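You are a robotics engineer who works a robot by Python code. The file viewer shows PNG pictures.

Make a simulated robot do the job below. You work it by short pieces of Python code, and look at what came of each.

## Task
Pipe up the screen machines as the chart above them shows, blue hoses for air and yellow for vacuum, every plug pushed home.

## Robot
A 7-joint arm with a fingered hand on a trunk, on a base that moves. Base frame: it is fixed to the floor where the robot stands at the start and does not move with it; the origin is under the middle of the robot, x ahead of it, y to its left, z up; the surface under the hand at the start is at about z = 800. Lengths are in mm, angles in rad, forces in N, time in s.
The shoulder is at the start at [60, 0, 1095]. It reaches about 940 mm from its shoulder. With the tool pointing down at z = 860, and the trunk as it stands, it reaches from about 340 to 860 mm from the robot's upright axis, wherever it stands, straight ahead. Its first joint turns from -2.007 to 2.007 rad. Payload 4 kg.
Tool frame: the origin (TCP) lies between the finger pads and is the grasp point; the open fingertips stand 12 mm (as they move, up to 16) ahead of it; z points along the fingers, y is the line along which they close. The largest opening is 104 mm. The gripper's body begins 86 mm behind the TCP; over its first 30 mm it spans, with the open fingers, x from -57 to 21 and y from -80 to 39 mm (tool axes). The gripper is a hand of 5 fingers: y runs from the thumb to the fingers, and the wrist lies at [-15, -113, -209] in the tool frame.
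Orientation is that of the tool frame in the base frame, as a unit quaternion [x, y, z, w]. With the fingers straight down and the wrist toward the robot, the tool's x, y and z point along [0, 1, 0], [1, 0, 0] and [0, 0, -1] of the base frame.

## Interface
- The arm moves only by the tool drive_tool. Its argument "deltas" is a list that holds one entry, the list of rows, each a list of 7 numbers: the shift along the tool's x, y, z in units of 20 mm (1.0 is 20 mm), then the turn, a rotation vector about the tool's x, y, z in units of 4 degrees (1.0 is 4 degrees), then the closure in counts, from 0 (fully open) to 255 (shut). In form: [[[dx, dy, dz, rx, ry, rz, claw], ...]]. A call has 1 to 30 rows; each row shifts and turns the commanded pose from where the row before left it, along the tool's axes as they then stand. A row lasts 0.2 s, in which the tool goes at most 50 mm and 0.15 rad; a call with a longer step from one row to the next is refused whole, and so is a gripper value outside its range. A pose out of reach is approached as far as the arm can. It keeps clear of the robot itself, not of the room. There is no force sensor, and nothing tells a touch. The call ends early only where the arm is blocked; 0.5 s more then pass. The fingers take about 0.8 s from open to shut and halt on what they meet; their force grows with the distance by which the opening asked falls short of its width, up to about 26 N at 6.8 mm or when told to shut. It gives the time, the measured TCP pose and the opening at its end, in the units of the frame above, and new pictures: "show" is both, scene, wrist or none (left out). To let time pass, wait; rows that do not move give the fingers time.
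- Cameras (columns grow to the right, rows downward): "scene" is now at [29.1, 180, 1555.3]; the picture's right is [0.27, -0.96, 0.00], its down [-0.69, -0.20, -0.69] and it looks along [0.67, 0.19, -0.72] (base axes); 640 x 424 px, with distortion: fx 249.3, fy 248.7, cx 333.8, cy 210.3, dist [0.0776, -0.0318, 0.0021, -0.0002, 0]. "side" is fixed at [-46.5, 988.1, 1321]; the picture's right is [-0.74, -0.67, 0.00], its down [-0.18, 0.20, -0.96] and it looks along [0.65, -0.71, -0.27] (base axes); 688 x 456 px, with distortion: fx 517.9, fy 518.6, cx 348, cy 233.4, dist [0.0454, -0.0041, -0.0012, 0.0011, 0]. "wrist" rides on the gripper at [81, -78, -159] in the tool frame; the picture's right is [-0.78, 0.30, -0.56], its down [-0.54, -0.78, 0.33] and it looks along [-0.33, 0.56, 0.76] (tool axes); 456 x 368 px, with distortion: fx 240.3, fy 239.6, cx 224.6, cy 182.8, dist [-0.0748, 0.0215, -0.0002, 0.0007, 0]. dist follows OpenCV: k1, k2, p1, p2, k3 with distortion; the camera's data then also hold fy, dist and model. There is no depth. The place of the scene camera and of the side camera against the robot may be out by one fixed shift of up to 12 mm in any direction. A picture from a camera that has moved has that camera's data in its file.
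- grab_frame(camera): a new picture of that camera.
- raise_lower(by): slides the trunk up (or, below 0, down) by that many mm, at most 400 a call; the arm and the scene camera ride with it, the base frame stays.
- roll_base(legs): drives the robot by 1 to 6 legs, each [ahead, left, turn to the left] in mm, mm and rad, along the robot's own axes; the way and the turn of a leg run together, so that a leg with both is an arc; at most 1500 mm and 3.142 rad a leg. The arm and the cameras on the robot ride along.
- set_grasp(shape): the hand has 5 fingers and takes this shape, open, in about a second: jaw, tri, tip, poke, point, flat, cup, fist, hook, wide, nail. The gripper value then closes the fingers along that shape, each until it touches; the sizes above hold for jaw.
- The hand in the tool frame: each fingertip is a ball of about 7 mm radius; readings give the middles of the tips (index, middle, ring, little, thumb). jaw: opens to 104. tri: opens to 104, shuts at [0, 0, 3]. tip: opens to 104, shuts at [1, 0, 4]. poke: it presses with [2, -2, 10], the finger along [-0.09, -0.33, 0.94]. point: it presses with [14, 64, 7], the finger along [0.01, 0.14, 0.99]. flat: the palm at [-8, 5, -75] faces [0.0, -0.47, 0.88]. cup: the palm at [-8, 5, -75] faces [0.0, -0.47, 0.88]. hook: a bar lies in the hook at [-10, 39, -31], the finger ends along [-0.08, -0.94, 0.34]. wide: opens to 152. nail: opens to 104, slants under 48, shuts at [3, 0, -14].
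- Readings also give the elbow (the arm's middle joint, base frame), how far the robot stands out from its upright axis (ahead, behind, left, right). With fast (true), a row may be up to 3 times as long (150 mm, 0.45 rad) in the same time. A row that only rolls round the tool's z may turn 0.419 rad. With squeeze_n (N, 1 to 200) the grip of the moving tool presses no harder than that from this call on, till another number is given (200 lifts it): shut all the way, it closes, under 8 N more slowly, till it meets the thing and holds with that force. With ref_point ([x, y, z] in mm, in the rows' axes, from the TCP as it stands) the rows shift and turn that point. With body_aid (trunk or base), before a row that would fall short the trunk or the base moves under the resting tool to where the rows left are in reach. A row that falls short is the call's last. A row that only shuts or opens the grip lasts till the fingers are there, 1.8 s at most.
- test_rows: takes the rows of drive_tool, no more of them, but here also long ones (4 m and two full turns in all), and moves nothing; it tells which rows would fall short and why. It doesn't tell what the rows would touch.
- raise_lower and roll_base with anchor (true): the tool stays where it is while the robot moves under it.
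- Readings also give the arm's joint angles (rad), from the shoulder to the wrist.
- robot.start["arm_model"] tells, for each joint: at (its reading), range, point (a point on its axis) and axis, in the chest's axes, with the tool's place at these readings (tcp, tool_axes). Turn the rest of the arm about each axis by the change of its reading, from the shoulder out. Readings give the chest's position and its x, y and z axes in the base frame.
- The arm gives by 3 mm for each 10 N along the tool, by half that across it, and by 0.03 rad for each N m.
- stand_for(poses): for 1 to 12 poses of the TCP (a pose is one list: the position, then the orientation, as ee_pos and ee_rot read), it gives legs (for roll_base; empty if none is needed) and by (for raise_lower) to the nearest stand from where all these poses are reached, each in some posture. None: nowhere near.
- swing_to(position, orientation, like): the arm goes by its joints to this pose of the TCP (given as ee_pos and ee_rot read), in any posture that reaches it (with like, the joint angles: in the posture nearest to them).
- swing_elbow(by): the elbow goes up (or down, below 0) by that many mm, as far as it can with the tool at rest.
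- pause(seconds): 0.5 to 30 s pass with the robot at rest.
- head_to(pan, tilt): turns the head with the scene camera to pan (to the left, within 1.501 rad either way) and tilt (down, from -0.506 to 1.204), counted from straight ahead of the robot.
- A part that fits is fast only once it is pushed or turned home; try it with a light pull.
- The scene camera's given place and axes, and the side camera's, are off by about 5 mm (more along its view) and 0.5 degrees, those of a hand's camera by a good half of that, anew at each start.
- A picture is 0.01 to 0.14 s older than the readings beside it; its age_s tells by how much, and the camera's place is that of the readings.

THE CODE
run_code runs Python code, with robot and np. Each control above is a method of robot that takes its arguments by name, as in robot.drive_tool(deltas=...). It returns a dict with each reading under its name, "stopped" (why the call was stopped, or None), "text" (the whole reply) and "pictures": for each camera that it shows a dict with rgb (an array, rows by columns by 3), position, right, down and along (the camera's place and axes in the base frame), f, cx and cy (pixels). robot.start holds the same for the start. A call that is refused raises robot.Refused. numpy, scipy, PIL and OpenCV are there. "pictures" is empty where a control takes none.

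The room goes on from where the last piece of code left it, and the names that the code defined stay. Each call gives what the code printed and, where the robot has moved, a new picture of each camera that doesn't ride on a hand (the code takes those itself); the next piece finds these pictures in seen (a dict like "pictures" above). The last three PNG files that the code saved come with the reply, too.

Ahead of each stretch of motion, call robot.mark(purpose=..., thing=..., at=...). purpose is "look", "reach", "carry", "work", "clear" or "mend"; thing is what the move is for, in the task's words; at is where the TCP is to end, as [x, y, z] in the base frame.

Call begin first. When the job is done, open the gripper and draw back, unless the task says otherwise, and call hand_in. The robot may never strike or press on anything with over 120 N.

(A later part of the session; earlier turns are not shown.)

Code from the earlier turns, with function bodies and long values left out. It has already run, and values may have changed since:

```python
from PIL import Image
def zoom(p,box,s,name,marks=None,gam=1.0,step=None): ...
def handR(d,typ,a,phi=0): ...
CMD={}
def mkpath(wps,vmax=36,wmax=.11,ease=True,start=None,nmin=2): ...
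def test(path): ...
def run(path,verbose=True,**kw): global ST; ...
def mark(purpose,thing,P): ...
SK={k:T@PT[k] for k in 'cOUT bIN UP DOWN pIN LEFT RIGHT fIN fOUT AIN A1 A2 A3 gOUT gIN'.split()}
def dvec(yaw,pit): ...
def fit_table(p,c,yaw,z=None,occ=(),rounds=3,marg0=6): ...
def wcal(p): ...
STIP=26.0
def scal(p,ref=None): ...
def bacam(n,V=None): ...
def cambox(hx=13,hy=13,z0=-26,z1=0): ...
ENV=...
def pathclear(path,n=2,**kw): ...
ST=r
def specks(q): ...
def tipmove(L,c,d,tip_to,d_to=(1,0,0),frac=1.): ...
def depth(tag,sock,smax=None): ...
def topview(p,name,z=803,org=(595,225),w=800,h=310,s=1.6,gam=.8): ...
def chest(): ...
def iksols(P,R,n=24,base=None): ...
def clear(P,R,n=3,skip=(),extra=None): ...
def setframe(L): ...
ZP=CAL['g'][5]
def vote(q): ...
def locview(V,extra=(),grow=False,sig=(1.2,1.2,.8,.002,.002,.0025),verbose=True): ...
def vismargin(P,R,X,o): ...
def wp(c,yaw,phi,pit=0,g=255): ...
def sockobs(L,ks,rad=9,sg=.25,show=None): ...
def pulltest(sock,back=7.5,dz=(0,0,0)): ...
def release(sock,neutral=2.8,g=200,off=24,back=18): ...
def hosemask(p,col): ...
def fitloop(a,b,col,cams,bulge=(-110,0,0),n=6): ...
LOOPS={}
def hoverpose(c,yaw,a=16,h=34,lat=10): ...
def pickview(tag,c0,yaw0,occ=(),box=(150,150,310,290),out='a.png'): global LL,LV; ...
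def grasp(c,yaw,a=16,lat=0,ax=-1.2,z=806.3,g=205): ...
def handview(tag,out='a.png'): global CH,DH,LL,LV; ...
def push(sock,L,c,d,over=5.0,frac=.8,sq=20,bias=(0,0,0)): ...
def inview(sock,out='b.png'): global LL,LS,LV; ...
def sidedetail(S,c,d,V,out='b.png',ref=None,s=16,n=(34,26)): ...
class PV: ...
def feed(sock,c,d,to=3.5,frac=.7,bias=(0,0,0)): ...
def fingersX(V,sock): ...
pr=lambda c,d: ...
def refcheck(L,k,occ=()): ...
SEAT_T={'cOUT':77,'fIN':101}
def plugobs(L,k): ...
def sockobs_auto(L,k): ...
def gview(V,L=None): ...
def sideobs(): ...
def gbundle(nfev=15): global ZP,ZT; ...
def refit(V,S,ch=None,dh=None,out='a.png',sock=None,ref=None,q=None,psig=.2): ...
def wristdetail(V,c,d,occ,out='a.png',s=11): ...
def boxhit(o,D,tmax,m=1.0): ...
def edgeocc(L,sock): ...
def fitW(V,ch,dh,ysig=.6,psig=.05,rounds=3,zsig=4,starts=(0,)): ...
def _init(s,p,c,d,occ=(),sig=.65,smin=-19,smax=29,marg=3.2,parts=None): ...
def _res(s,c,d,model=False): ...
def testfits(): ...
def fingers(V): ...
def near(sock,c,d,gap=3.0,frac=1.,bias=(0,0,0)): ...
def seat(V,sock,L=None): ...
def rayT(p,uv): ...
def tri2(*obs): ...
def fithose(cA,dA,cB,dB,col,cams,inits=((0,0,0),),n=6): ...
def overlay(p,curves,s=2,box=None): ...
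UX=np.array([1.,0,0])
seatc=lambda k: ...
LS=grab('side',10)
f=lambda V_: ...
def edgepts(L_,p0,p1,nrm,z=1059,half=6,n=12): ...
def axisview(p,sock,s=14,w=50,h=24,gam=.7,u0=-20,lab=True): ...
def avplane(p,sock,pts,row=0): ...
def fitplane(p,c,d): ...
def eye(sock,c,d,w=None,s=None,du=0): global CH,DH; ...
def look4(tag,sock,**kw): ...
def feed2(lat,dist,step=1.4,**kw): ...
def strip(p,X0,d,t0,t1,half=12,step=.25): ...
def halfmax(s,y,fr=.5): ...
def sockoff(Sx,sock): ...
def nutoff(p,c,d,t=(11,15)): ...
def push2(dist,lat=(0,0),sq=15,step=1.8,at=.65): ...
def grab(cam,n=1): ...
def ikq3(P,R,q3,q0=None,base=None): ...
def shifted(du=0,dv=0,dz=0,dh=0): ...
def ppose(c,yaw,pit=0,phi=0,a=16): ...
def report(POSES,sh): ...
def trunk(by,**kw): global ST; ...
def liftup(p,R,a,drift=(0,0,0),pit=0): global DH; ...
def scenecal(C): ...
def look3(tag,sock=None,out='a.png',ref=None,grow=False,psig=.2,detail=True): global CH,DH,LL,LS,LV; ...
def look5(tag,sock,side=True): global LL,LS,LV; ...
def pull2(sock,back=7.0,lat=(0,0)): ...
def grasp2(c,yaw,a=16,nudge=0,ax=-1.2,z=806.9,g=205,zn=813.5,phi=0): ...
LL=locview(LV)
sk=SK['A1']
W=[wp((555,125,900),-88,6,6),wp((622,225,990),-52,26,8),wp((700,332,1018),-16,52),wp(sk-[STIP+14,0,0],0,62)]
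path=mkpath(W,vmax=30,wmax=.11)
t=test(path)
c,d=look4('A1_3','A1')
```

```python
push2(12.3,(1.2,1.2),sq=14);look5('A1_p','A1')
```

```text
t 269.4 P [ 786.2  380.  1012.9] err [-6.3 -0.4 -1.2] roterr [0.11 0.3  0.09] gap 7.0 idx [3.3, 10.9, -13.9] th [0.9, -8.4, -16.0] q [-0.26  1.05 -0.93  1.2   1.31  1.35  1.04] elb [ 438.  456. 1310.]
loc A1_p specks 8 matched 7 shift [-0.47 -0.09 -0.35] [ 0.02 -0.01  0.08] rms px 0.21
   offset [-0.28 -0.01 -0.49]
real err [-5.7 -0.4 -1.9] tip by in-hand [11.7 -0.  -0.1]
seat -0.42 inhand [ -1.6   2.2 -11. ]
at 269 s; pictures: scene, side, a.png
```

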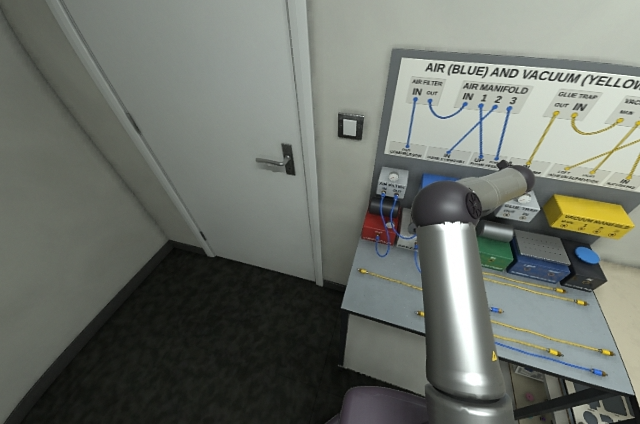

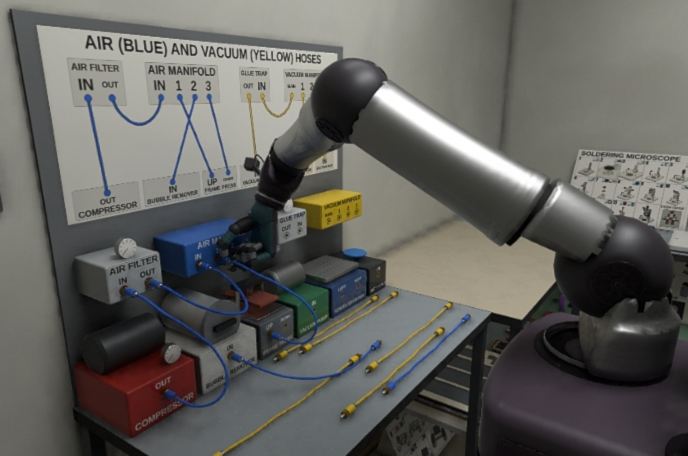

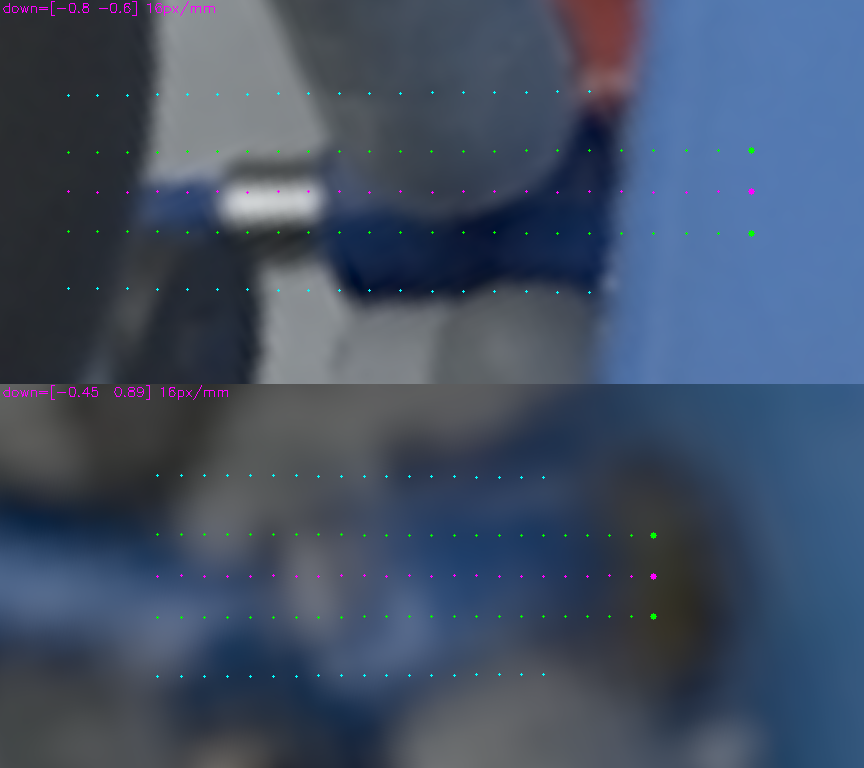

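```python
pull2('A1',8.3,(-.6,-.6))
S=grab('side',4);s_=scal(S);C=grab('scene',3);Cc=scenecal(C)
LOOPS['U-A1']=(fithose(seatc('UP'),UX,seatc('A1'),UX,'B',[s_,wcal(LL)],inits=((0,0,0),(0,-40,0))),2.5);print(np.round(LOOPS['U-A1'][0][::6]))
Image.fromarray(overlay(s_,[LOOPS['U-A1'][0],LOOPS['f-A'][0],LOOPS['c-f'][0],LOOPS['B3'][0]],3,(100,220,400,420))).save('b.png')
```

```text
t 270.4 P [ 784.5  380.3 1012.6] err [ 0.4  0.5 -0.9] roterr [ 0.03 -0.1   0.11] gap 6.9 idx [3.3, 10.9, -13.9] th [3.5, -8.0, -16.4] q [-0.27  1.04 -0.93  1.22  1.31  1.34  1.02] elb [ 437.  455. 1313.]
seat pulled -0.85 tool moved [-1.38  0.67  0.59] real err [ 1.2  0.8 -0.7]
[[ 708.  303.  850.]
 [ 675.  300.  850.]
 [ 649.  294.  858.]
 [ 637.  287.  877.]
 [ 642.  282.  902.]
 [ 662.  283.  929.]
 [ 690.  302.  957.]
 [ 717.  332.  981.]
 [ 741.  346.  994.]
 [ 752.  361. 1007.]]
at 270 s; pictures: scene, side, a.png, b.png
```

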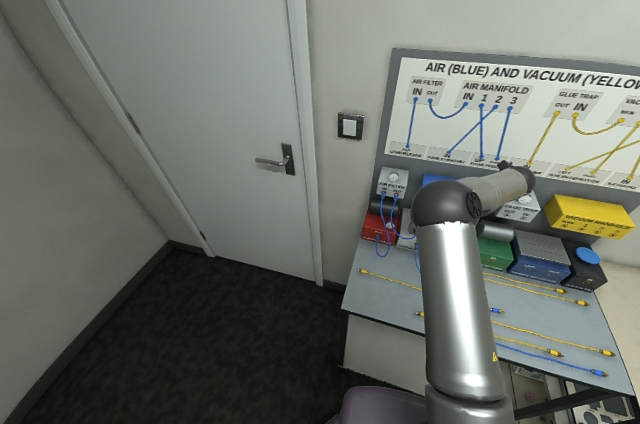

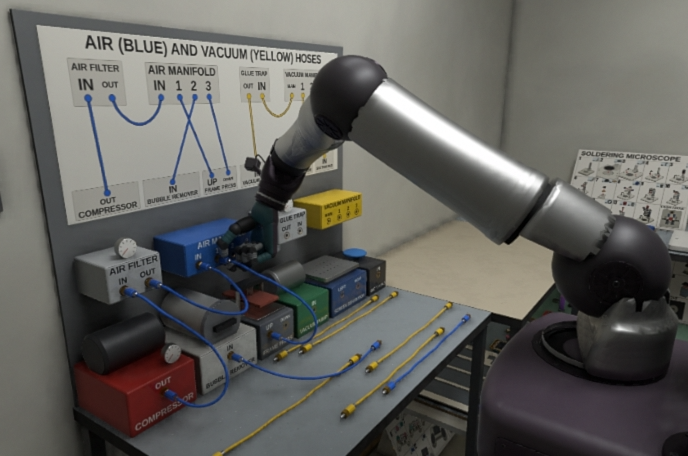

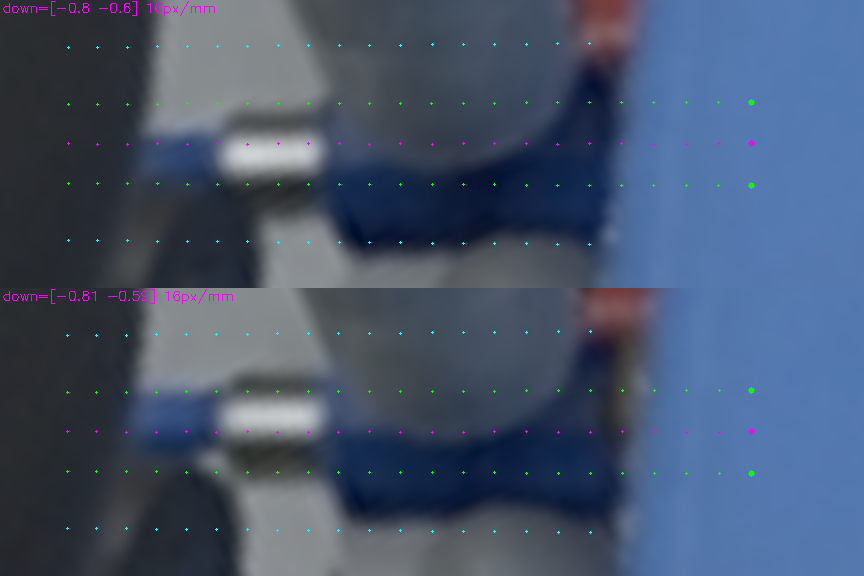

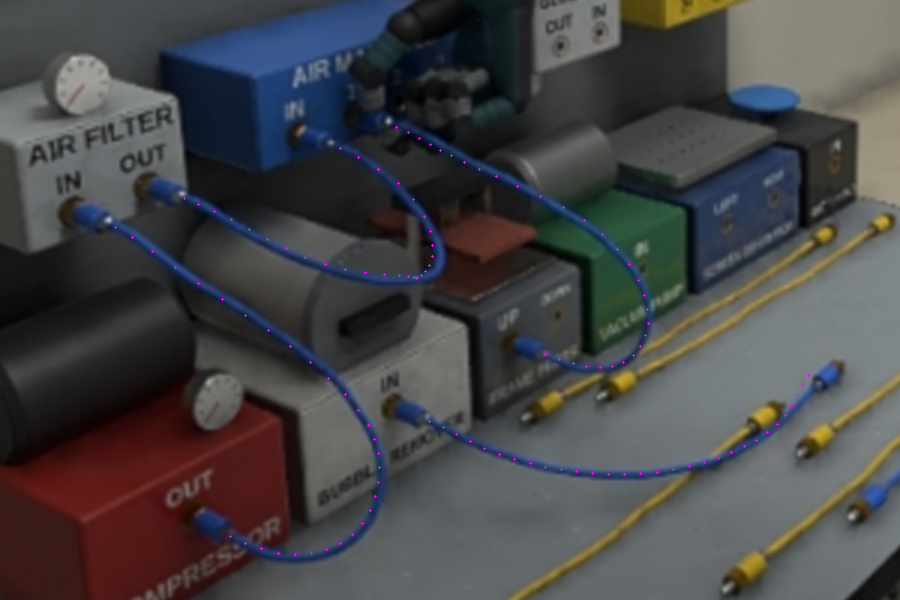

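```python
SEAT_T['A1']=ST['time']
B3R,yw3,e=fit_table(s_,np.array([586,157,ZP]),np.radians(-85),z=ZP);print(B3R,np.degrees(yw3),e)
B3R=np.array([585,156,ZP]);yB=-83
mark('clear','let go of the plug in air manifold 1',CMD['P']+[-20,-25,15])
W=release('A1',neutral=1.0)
H=hoverpose(B3R,yB)
Rm=handR(dvec(np.radians(-35),0),'A',16,36)
W[1]=(W[1][0]+[0,0,8],W[1][1],200)
path=mkpath(W+[((690,255,1020),Rm,200),((605,168,895),H[1],205),H],vmax=36,wmax=.12)
path=[(p,r,200 if i<len(path)-6 else 205) for i,(p,r,g) in enumerate(path)]
LOOPS['B3']=(LOOPS['B3'][0][:46],2.5)
print(len(path),pathclear(path,4,extra=LOOPS));t=test(path);print(t)
if t.startswith('every') and pathclear(path,1,extra=LOOPS)[0][0]>2:
    mark('reach','free plug of the blue hose from bubble remover IN',H[0]-[0,0,35])
    run(path);c,yaw=pickview('hoverB3R',B3R,yB)
```

```text
[583.53605878 156.1459394  806.43634371] -85.92935327892705 4.290831619246781
20 [(7.9, 'rPIP', 'U-A1', 0), (22.2, 'iDIP', 'AM', 1), (33.0, 'iTip', 'table', 19), (33.3, 'iTip', 'U-A1', 2)]
every row is in reach
fingertips at the last pose, as now bent (base frame): [[551.0, 227.0, 839.0], [568.0, 252.0, 869.0], [566.0, 270.0, 875.0], [564.0, 282.0, 878.0], [588.0, 235.0, 841.0]]
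t 276.5 P [595.6 156.2 826.3] err [ 1.2  0.9 -0.5] roterr [ 0.02 -0.03  0.09] gap 21.0 idx [1.5, 18.1, -12.5] th [2.0, -18.3, -14.9] q [-0.35  1.63 -1.31  1.22  0.86  1.52  2.36] elb [ 475.  495. 1116.]
loc hoverB3R specks 19 matched 8 shift [-0.08  0.03 -0.75] [ 0.01  0.01 -0.13] rms px 0.08
   offset [ 0.45  1.1  -0.88]
plug [583.9 154.1 806.4] yaw -88.4 rms 4.8
at 276 s; pictures: scene, side, a.png
```

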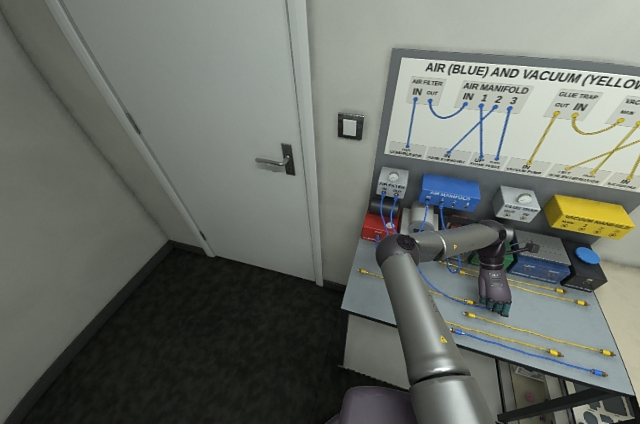

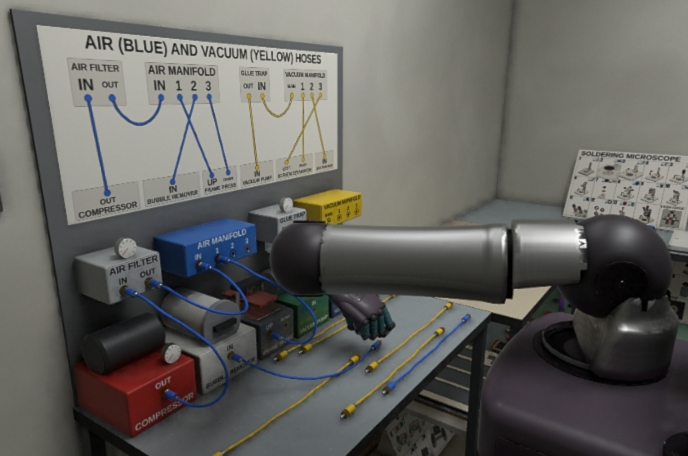

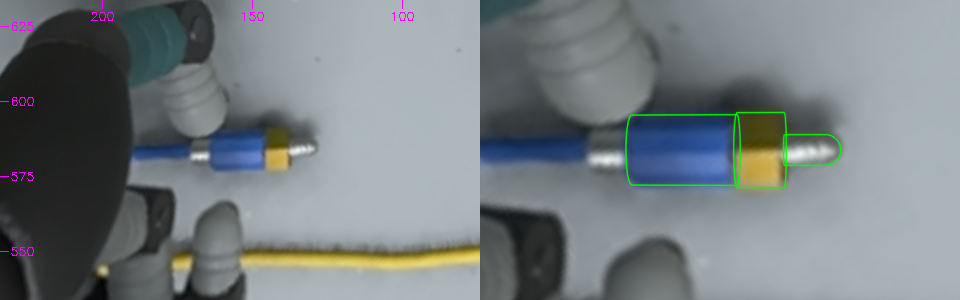

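```python
C=grab('scene',4);Cc=scenecal(C)
LOOPS['U-A1']=(fithose(seatc('UP'),UX,seatc('A1'),UX,'B',[s_,Cc],inits=((0,0,0),(-20,20,0))),2.5);print(np.round(LOOPS['U-A1'][0][::6]))
Image.fromarray(overlay(Cc,[LOOPS['U-A1'][0],LOOPS['f-A'][0],LOOPS['c-f'][0],LOOPS['B3'][0]],5,(350,170,530,320))).save('b.png')
def armclear(P,R,q3=None,q0=None,n=2):
    q0=ST['joint angles'] if q0 is None else q0
    q_,e,el=ikq3(P,R,q0[2] if q3 is None else q3,q0);w=P+R@np.array([-15,-113,-209.])
    X=el+np.outer(np.linspace(0,1,25),w-el);o=[]
    for k,(pts,r) in LOOPS.items(): o.append((round(float(np.linalg.norm(X[:,None]-pts[None],axis=2).min()-45-r),1),k))
    for k,(lo,hi) in ENV.items(): o.append((round(float(np.linalg.norm(np.maximum(np.maximum(np.array(lo)-X,X-np.array(hi)),0),axis=1).min()-45),1),k))
    return sorted(o)[:n]
print(armclear(*ppose(c,yaw)),clear(*ppose(c,yaw),skip=('table',),extra=LOOPS))
```

```text
[[ 708.  303.  850.]
 [ 682.  304.  847.]
 [ 671.  308.  854.]
 [ 664.  315.  877.]
 [ 649.  325.  913.]
 [ 633.  330.  945.]
 [ 642.  340.  973.]
 [ 680.  357.  997.]
 [ 714.  367. 1010.]
 [ 742.  370. 1015.]]
[(12.1, 'U-A1'), (38.2, 'press')] [(31.8, 'lDIP', 'B3'), (36.7, 'lPIP', 'B3'), (42.2, 'wrist', 'press')]
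at 276 s; pictures: b.png
```

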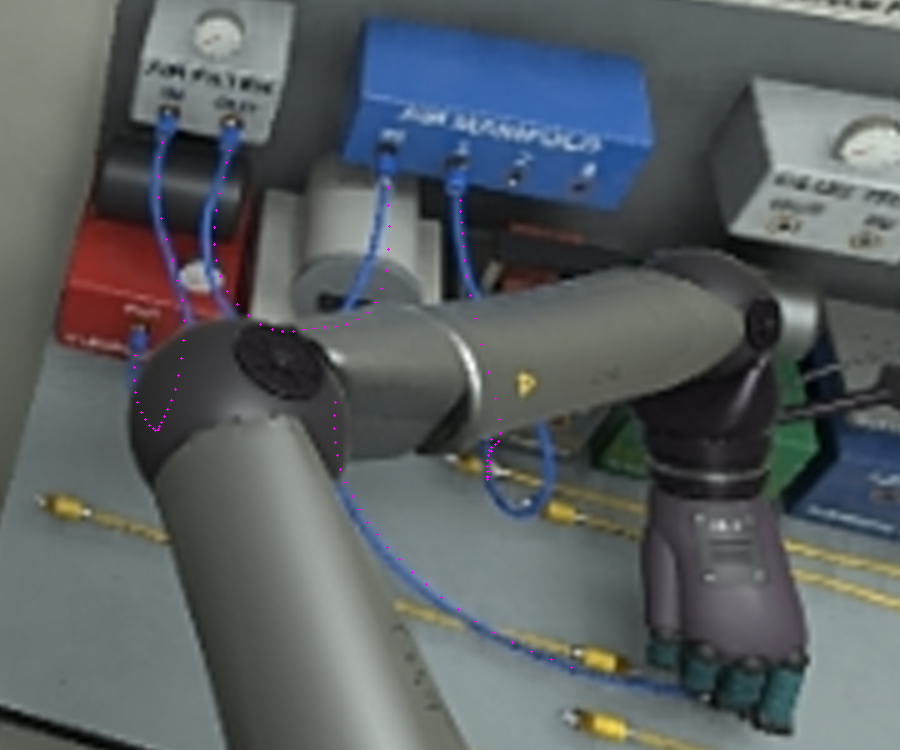

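```python
p,R=grasp(c,yaw,a=16,ax=-1.6,z=806.8)
mark('carry','blue hose plug to air manifold 2',SK['A2']-[30,-12,8])
liftup(p,R,16,drift=(0,3,0));c,d=handview('holdB3R')
```

```text
[(30.6, 'lDIP', 'B3', 5), (32.3, 'lDIP', 'B3', 4)]
t 279.3 P [582.7 152.7 793. ] err [-0.3 -1.1  0.9] roterr [0.04 0.26 0.05] gap 6.9 idx [3.2, 9.4, -13.3] th [2.4, -12.2, -15.0] q [-0.31  1.67 -1.27  1.18  0.9   1.52  2.46] elb [ 478.  485. 1099.]
t 280.6 P [582.5 156.9 822.2] err [-0.6  0.1  1.1] roterr [0.12 0.18 0.06] gap 6.5 idx [2.7, 10.2, -13.2] th [2.4, -12.2, -15.0] q [-0.34  1.63 -1.3   1.22  0.88  1.55  2.43] elb [ 478.  488. 1114.]
inhand [  1.4  -0.8 -11.3] [0.964 0.003 0.267] [4.9] mid [  2.6  -1.  -14.1] apart 22.5
at 281 s; pictures: scene, side, a.png
```

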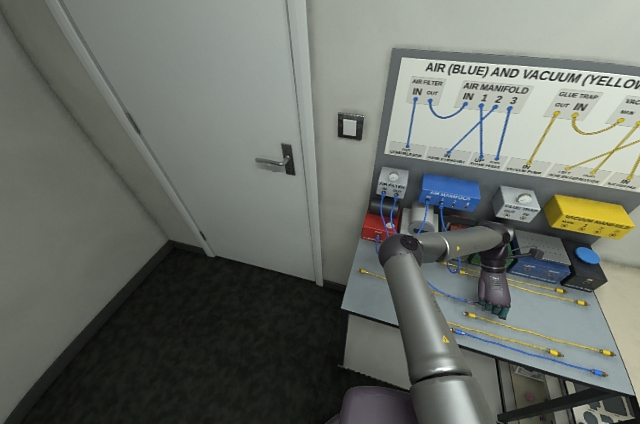

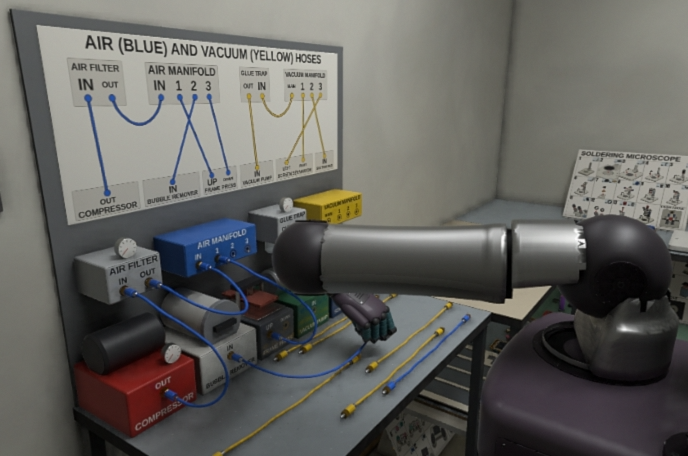

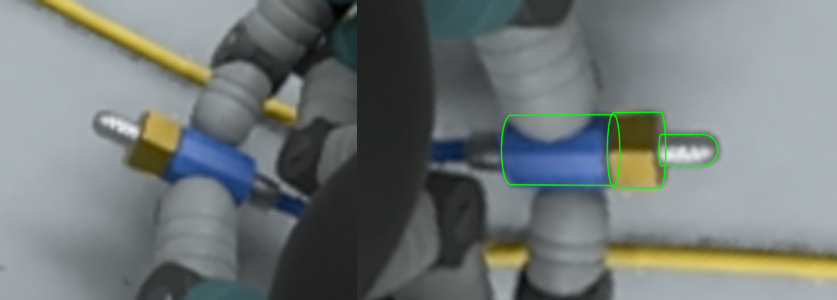

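```python
LOOPS.pop('B3',None)
sk=SK['A2']
W=[wp((572,190,910),-86,4,8),wp((600,245,1015),-62,18,10),wp((690,298,1040),-22,46,0),wp(sk-[STIP+14,0,0],0,62)]
path=mkpath(W,vmax=28,wmax=.11);print(len(path),pathclear(path,4,extra=LOOPS));t=test(path);print(t)
if t.startswith('every') and pathclear(path,1,extra=LOOPS)[0][0]>5:
    run(path,squeeze_n=12);c,d=look4('A2_14','A2')
```

```text
23 [(26.9, 'thTip', 'U-A1', 22), (30.2, 'thTip', 'U-A1', 21), (35.5, 'iTip', 'table', 0), (36.9, 'thTip', 'U-A1', 20)]
every row is in reach
fingertips at the last pose, as now bent (base frame): [[711.0, 419.0, 1008.0], [693.0, 390.0, 1036.0], [675.0, 387.0, 1040.0], [663.0, 384.0, 1042.0], [709.0, 428.0, 1029.0]]
t 285.7 P [ 759.   342.7 1010.4] err [-1.9  0.5  1.2] roterr [-0.11 -0.28  0.21] gap 5.5 idx [3.8, 9.2, -12.9] th [2.4, -12.2, -15.0] q [-0.22  1.01 -0.93  1.28  1.28  1.37  0.92] elb [ 438.  439. 1320.]
loc A2_14 specks 9 matched 9 shift [-0.01 -0.13 -0.17] [ 0.   -0.01 -0.03] rms px 0.11
   offset [ 0.61 -1.29 -0.04]
wrist inhand [  1.4  -1.5 -10.7] [ 0.964 -0.007  0.267] tip [-16.2   0.5   2.2] yaw,pit [0.5 0.8]
both inhand [  2.1  -1.7 -11.1] [ 0.984 -0.048  0.174] tip [-15.8  -1.5   4.8] yaw,pit [-3.3  5.5]
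sd [0.08 0.14 0.16 0.01 0.01] [4.3, 3.2] tips apart 21.5 mid [  3.1  -1.5 -14. ]
real err [-2.4 -0.5  1.5]
at 286 s; pictures: scene, side, c.png, a.png
```

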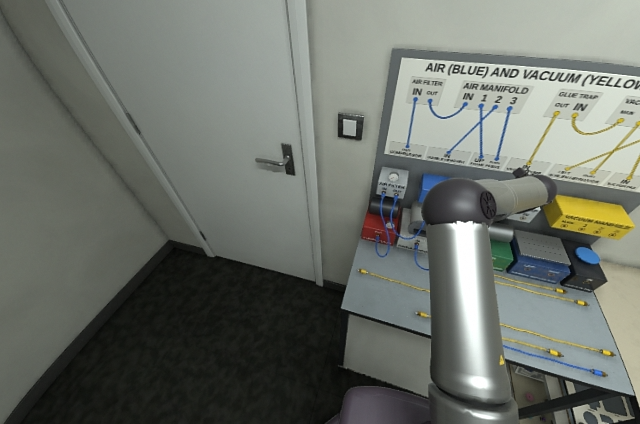

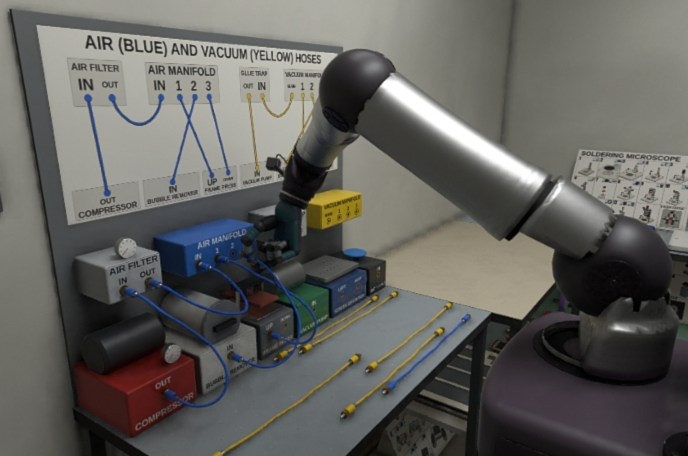

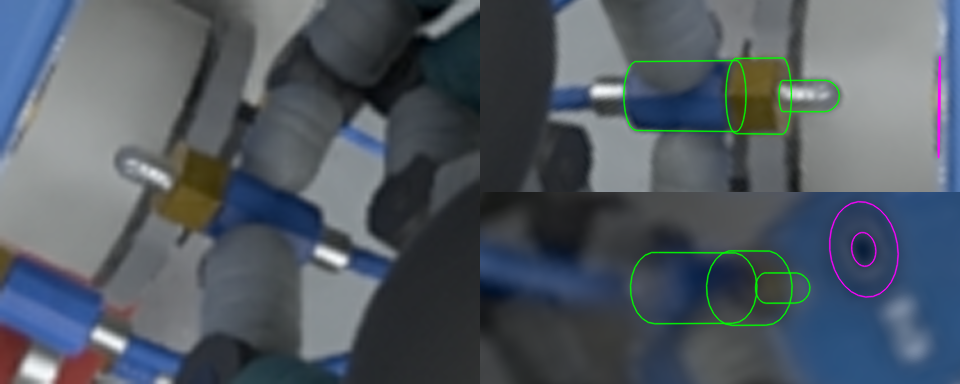

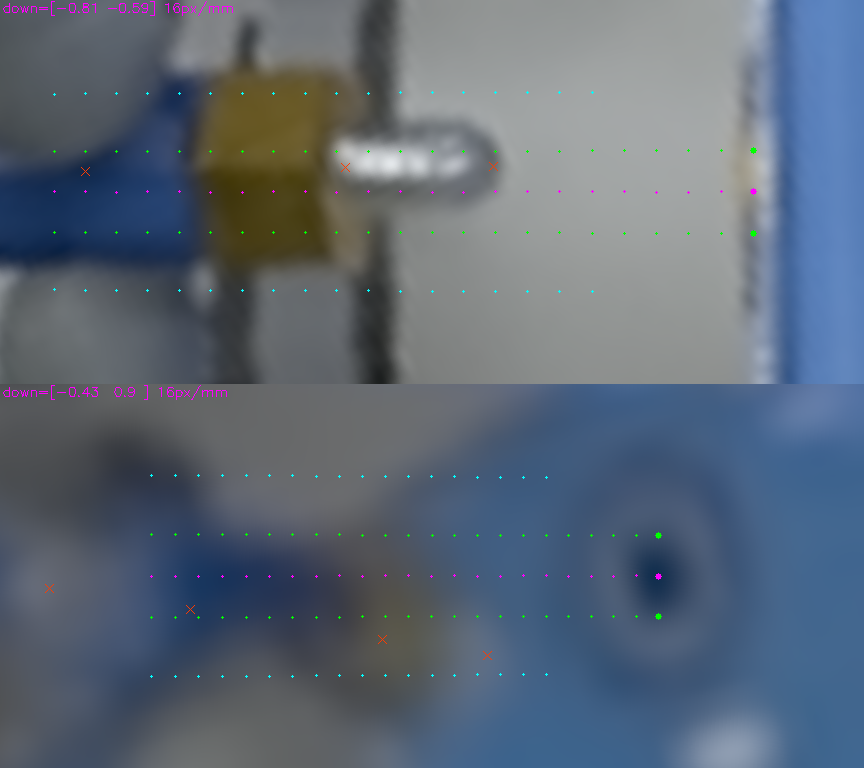

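```python
P1,R1=tipmove(LL,c,d,SK['A2']+[12,0,0]);print(clear(P1,R1,4,extra=LOOPS))
mark('work','push the blue plug home in air manifold 2',SK['A2']-[16,-10,6])
near('A2',c,d,gap=3.5,frac=.9,bias=(0,0,0.8));c,d=look4('A2_3','A2')
```

```text
[(0.1, 'thIP', 'AM'), (3.2, 'thMid', 'AM'), (3.9, 'thTip', 'AM'), (4.1, 'iDIP', 'AM')]
[(15.9, 'thIP', 'AM', 4), (17.5, 'thIP', 'AM', 3)]
t 287.1 P [ 769.4  342.7 1008.2] err [-2.6  0.2  0.8] roterr [-0.04 -0.3   0.33] gap 5.5 idx [3.8, 9.2, -12.9] th [2.4, -12.2, -15.0] q [-0.16  1.08 -0.92  1.11  1.22  1.48  1.  ] elb [ 450.  424. 1304.]
loc A2_3 specks 10 matched 8 shift [-0.11 -0.23 -0.3 ] [ 0.02 -0.01 -0.03] rms px 0.13
   offset [-0.7  -0.37 -0.31]
wrist inhand [  1.8  -1.4 -10.6] [ 0.984 -0.033  0.173] tip [-4.1  1.  -0.4] yaw,pit [-0.6 -0.1]
both inhand [  1.8  -1.5 -11. ] [ 0.981 -0.024  0.194] tip [-4.1  1.1 -0.6] yaw,pit [ 0.2 -1.2]
sd [0.09 0.13 0.16 0.01 0.01] [2.8, 2.4] tips apart 21.5 mid [  3.1  -1.5 -14. ]
real err [-2.7  0.3  1.1]
at 287 s; pictures: scene, side, c.png, a.png
```

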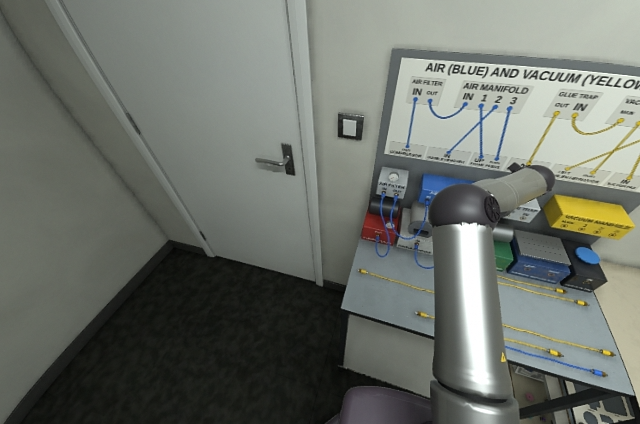

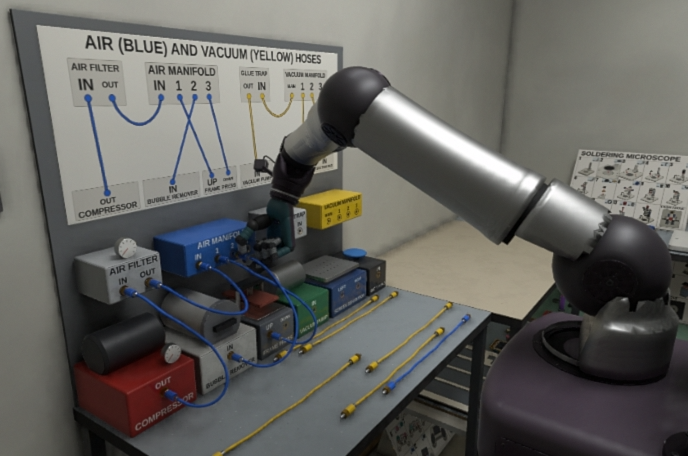

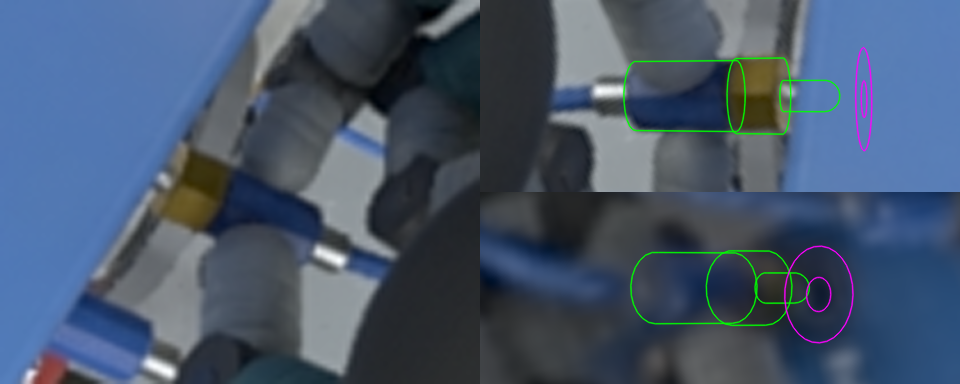

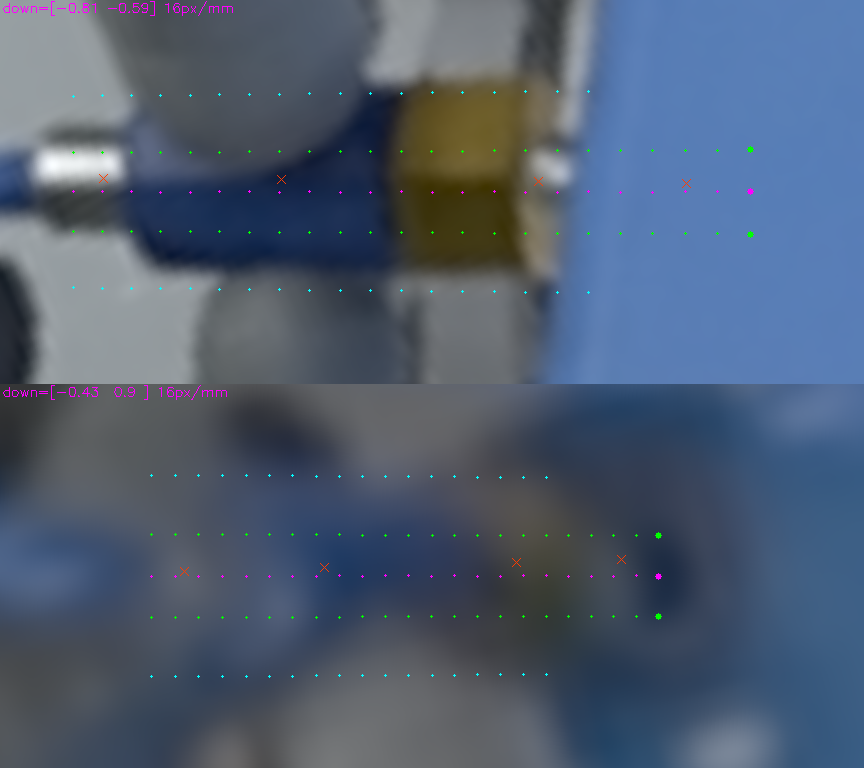

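```python
c,d=eye('A2',c,d,w=((80,180),(520,174)),s=((185,574),(520,578)))
feed2((-.9,-.6),7.8,step=1.6);look5('A2_f','A2')
```

```text
eye tip [-4.1  1.   0.7] yaw,pit [0.3 0.7] inhand [  1.9  -1.8 -11.4] [ 0.982 -0.053  0.18 ]
t 288.8 P [ 777.6  342.1 1008.5] err [-2.2  0.5  1.7] roterr [ 0.14 -0.17  0.29] gap 5.0 idx [4.8, 7.4, -12.8] th [2.4, -12.2, -15.0] q [-0.14  1.09 -0.91  1.06  1.22  1.48  1.03] elb [ 456.  421. 1296.]
loc A2_f specks 9 matched 9 shift [-0.13 -0.17 -0.23] [ 0.01 -0.01 -0.03] rms px 0.1
   offset [ 0.16 -2.27 -0.32]
real err [-2.9 -1.4  1.5] tip by in-hand [ 3.4 -1.7  0.4]
seat -7.04 inhand [  0.6  -1.4 -11. ]
at 289 s; pictures: scene, side, a.png
```

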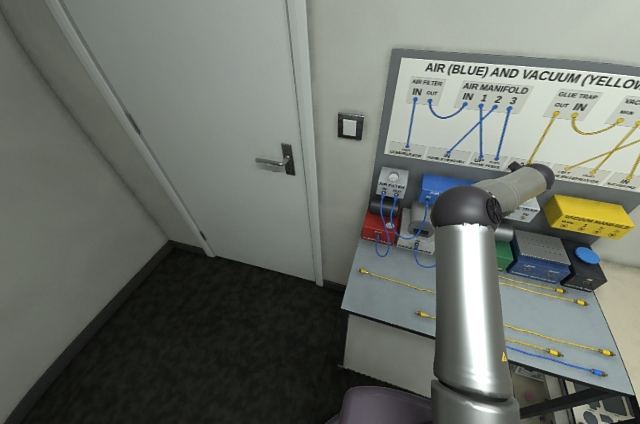

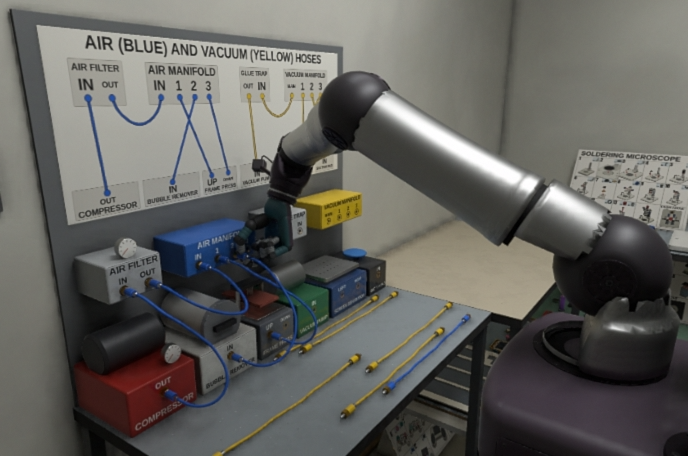

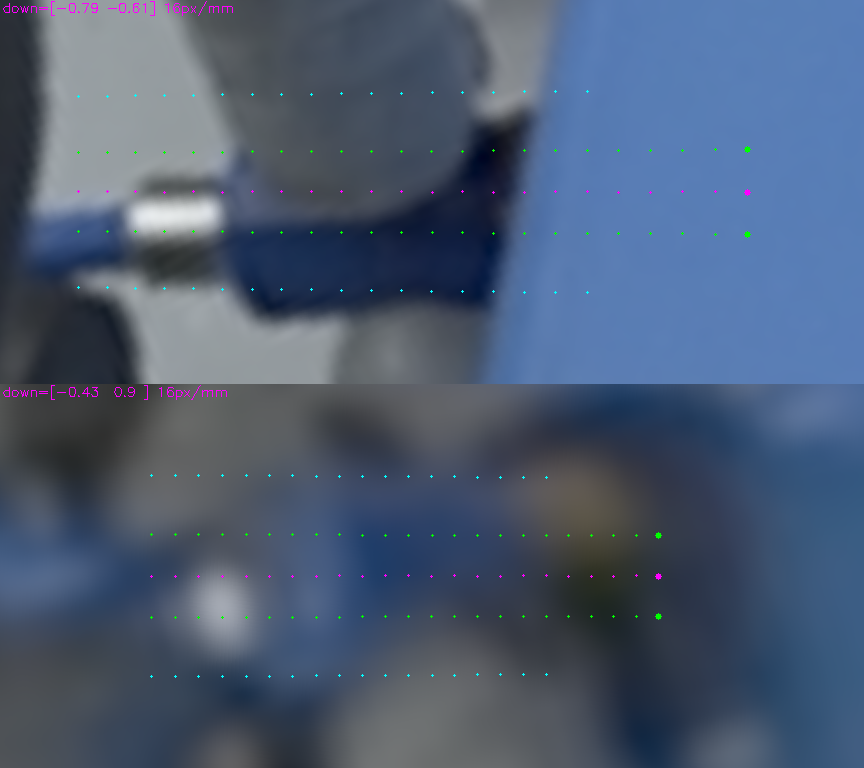

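```python
push2(11.8,(2.6,1.6),sq=14,at=.45);look5('A2_p','A2')
```

```text
t 290.7 P [ 785.5  342.1 1008.8] err [-6.  -2.1  0.4] roterr [0.01 0.01 0.25] gap 5.0 idx [4.8, 7.4, -12.8] th [2.3, -12.1, -15.9] q [-0.12  1.11 -0.9   1.01  1.22  1.49  1.06] elb [ 458.  415. 1291.]
loc A2_p specks 9 matched 8 shift [-0.21 -0.21 -0.2 ] [ 0.03 -0.01 -0.01] rms px 0.13
   offset [ 0.51 -0.75 -0.29]
real err [-6.1 -1.7  0.4] tip by in-hand [12.1  0.5  0.9]
seat -1.4 inhand [ -2.4  -1.8 -11.2]
at 291 s; pictures: scene, side, a.png
```

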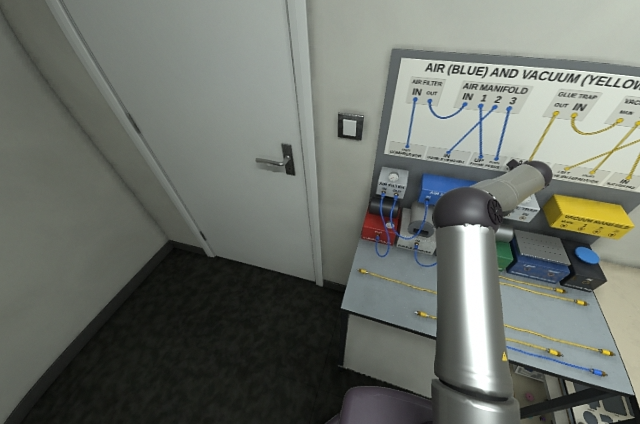

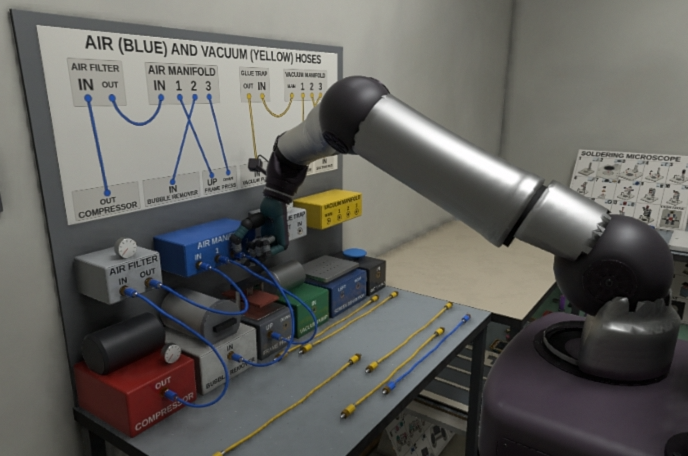

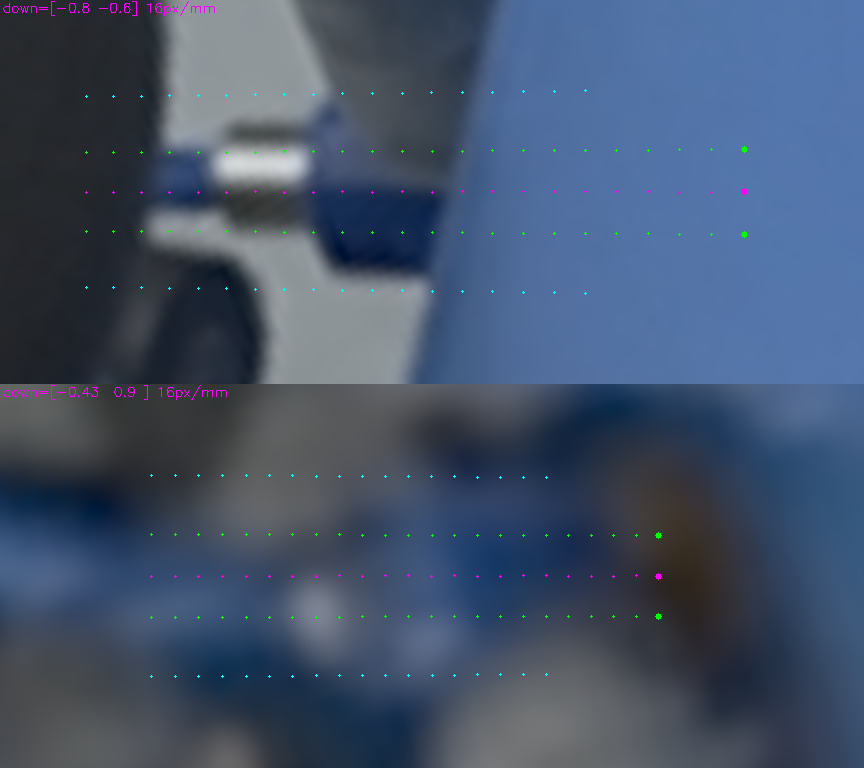

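```python
push2(2.2,(-.3,0),sq=14,step=1.1);look5('A2_p2','A2')
```

```text
t 291.4 P [ 786.6  343.2 1008.5] err [-7.2 -0.6  0.1] roterr [0.02 0.07 0.15] gap 4.6 idx [3.7, 8.9, -13.2] th [0.9, -12.0, -16.6] q [-0.12  1.12 -0.9   1.    1.22  1.49  1.07] elb [ 462.  414. 1287.]
loc A2_p2 specks 9 matched 9 shift [-0.28 -0.15 -0.19] [ 0.03 -0.01  0.01] rms px 0.13
   offset [-0.61 -0.44 -0.28]
real err [-7.3 -1.4 -0.5] tip by in-hand [13.   0.5 -0.1]
seat -0.5 inhand [ -2.3  -2.1 -12.2]
at 291 s; pictures: scene, side, a.png
```

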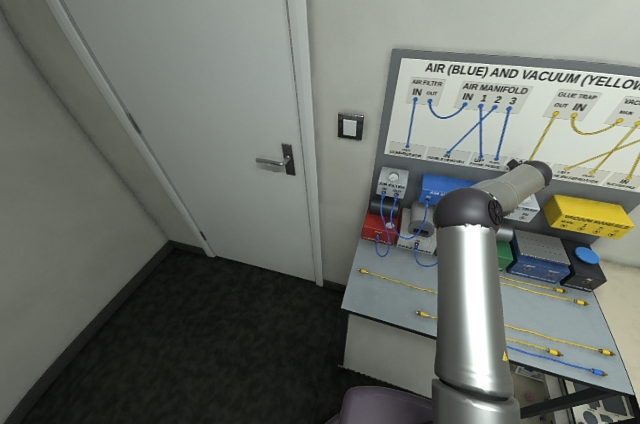

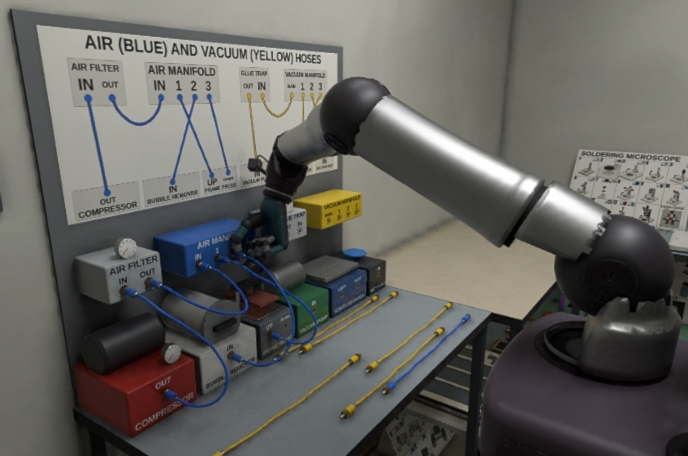

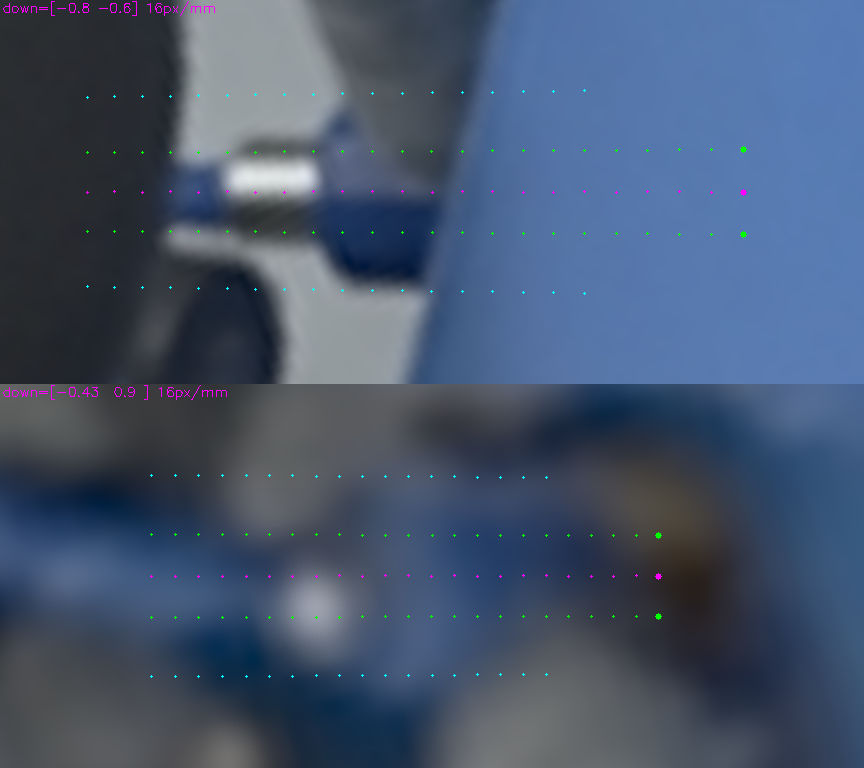

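```python
pull2('A2',9.0,(-.8,-.8))
S=grab('side',4);s_=scal(S)
B5L,yw5,e=fit_table(s_,np.array([482,265,ZP]),np.radians(90),z=ZP);print(B5L,np.degrees(yw5),e)
zoom(S,(180,230,420,420),4,'b.png',gam=.8)
```

```text
t 292.3 P [ 784.9  342.5 1009.1] err [ 0.1 -0.6  1.5] roterr [ 0.12 -0.31  0.07] gap 5.0 idx [4.5, 8.7, -13.2] th [3.3, -11.6, -15.5] q [-0.14  1.11 -0.92  1.03  1.24  1.49  1.05] elb [ 458.  418. 1290.]
seat pulled -0.76 tool moved [-2.25 -0.02 -0.21] real err [-0.6 -0.6  0.1]
[481.87419025 269.61233782 806.43634371] 89.12187444456684 4.9026842969720175
at 292 s; pictures: scene, side, a.png, b.png
```

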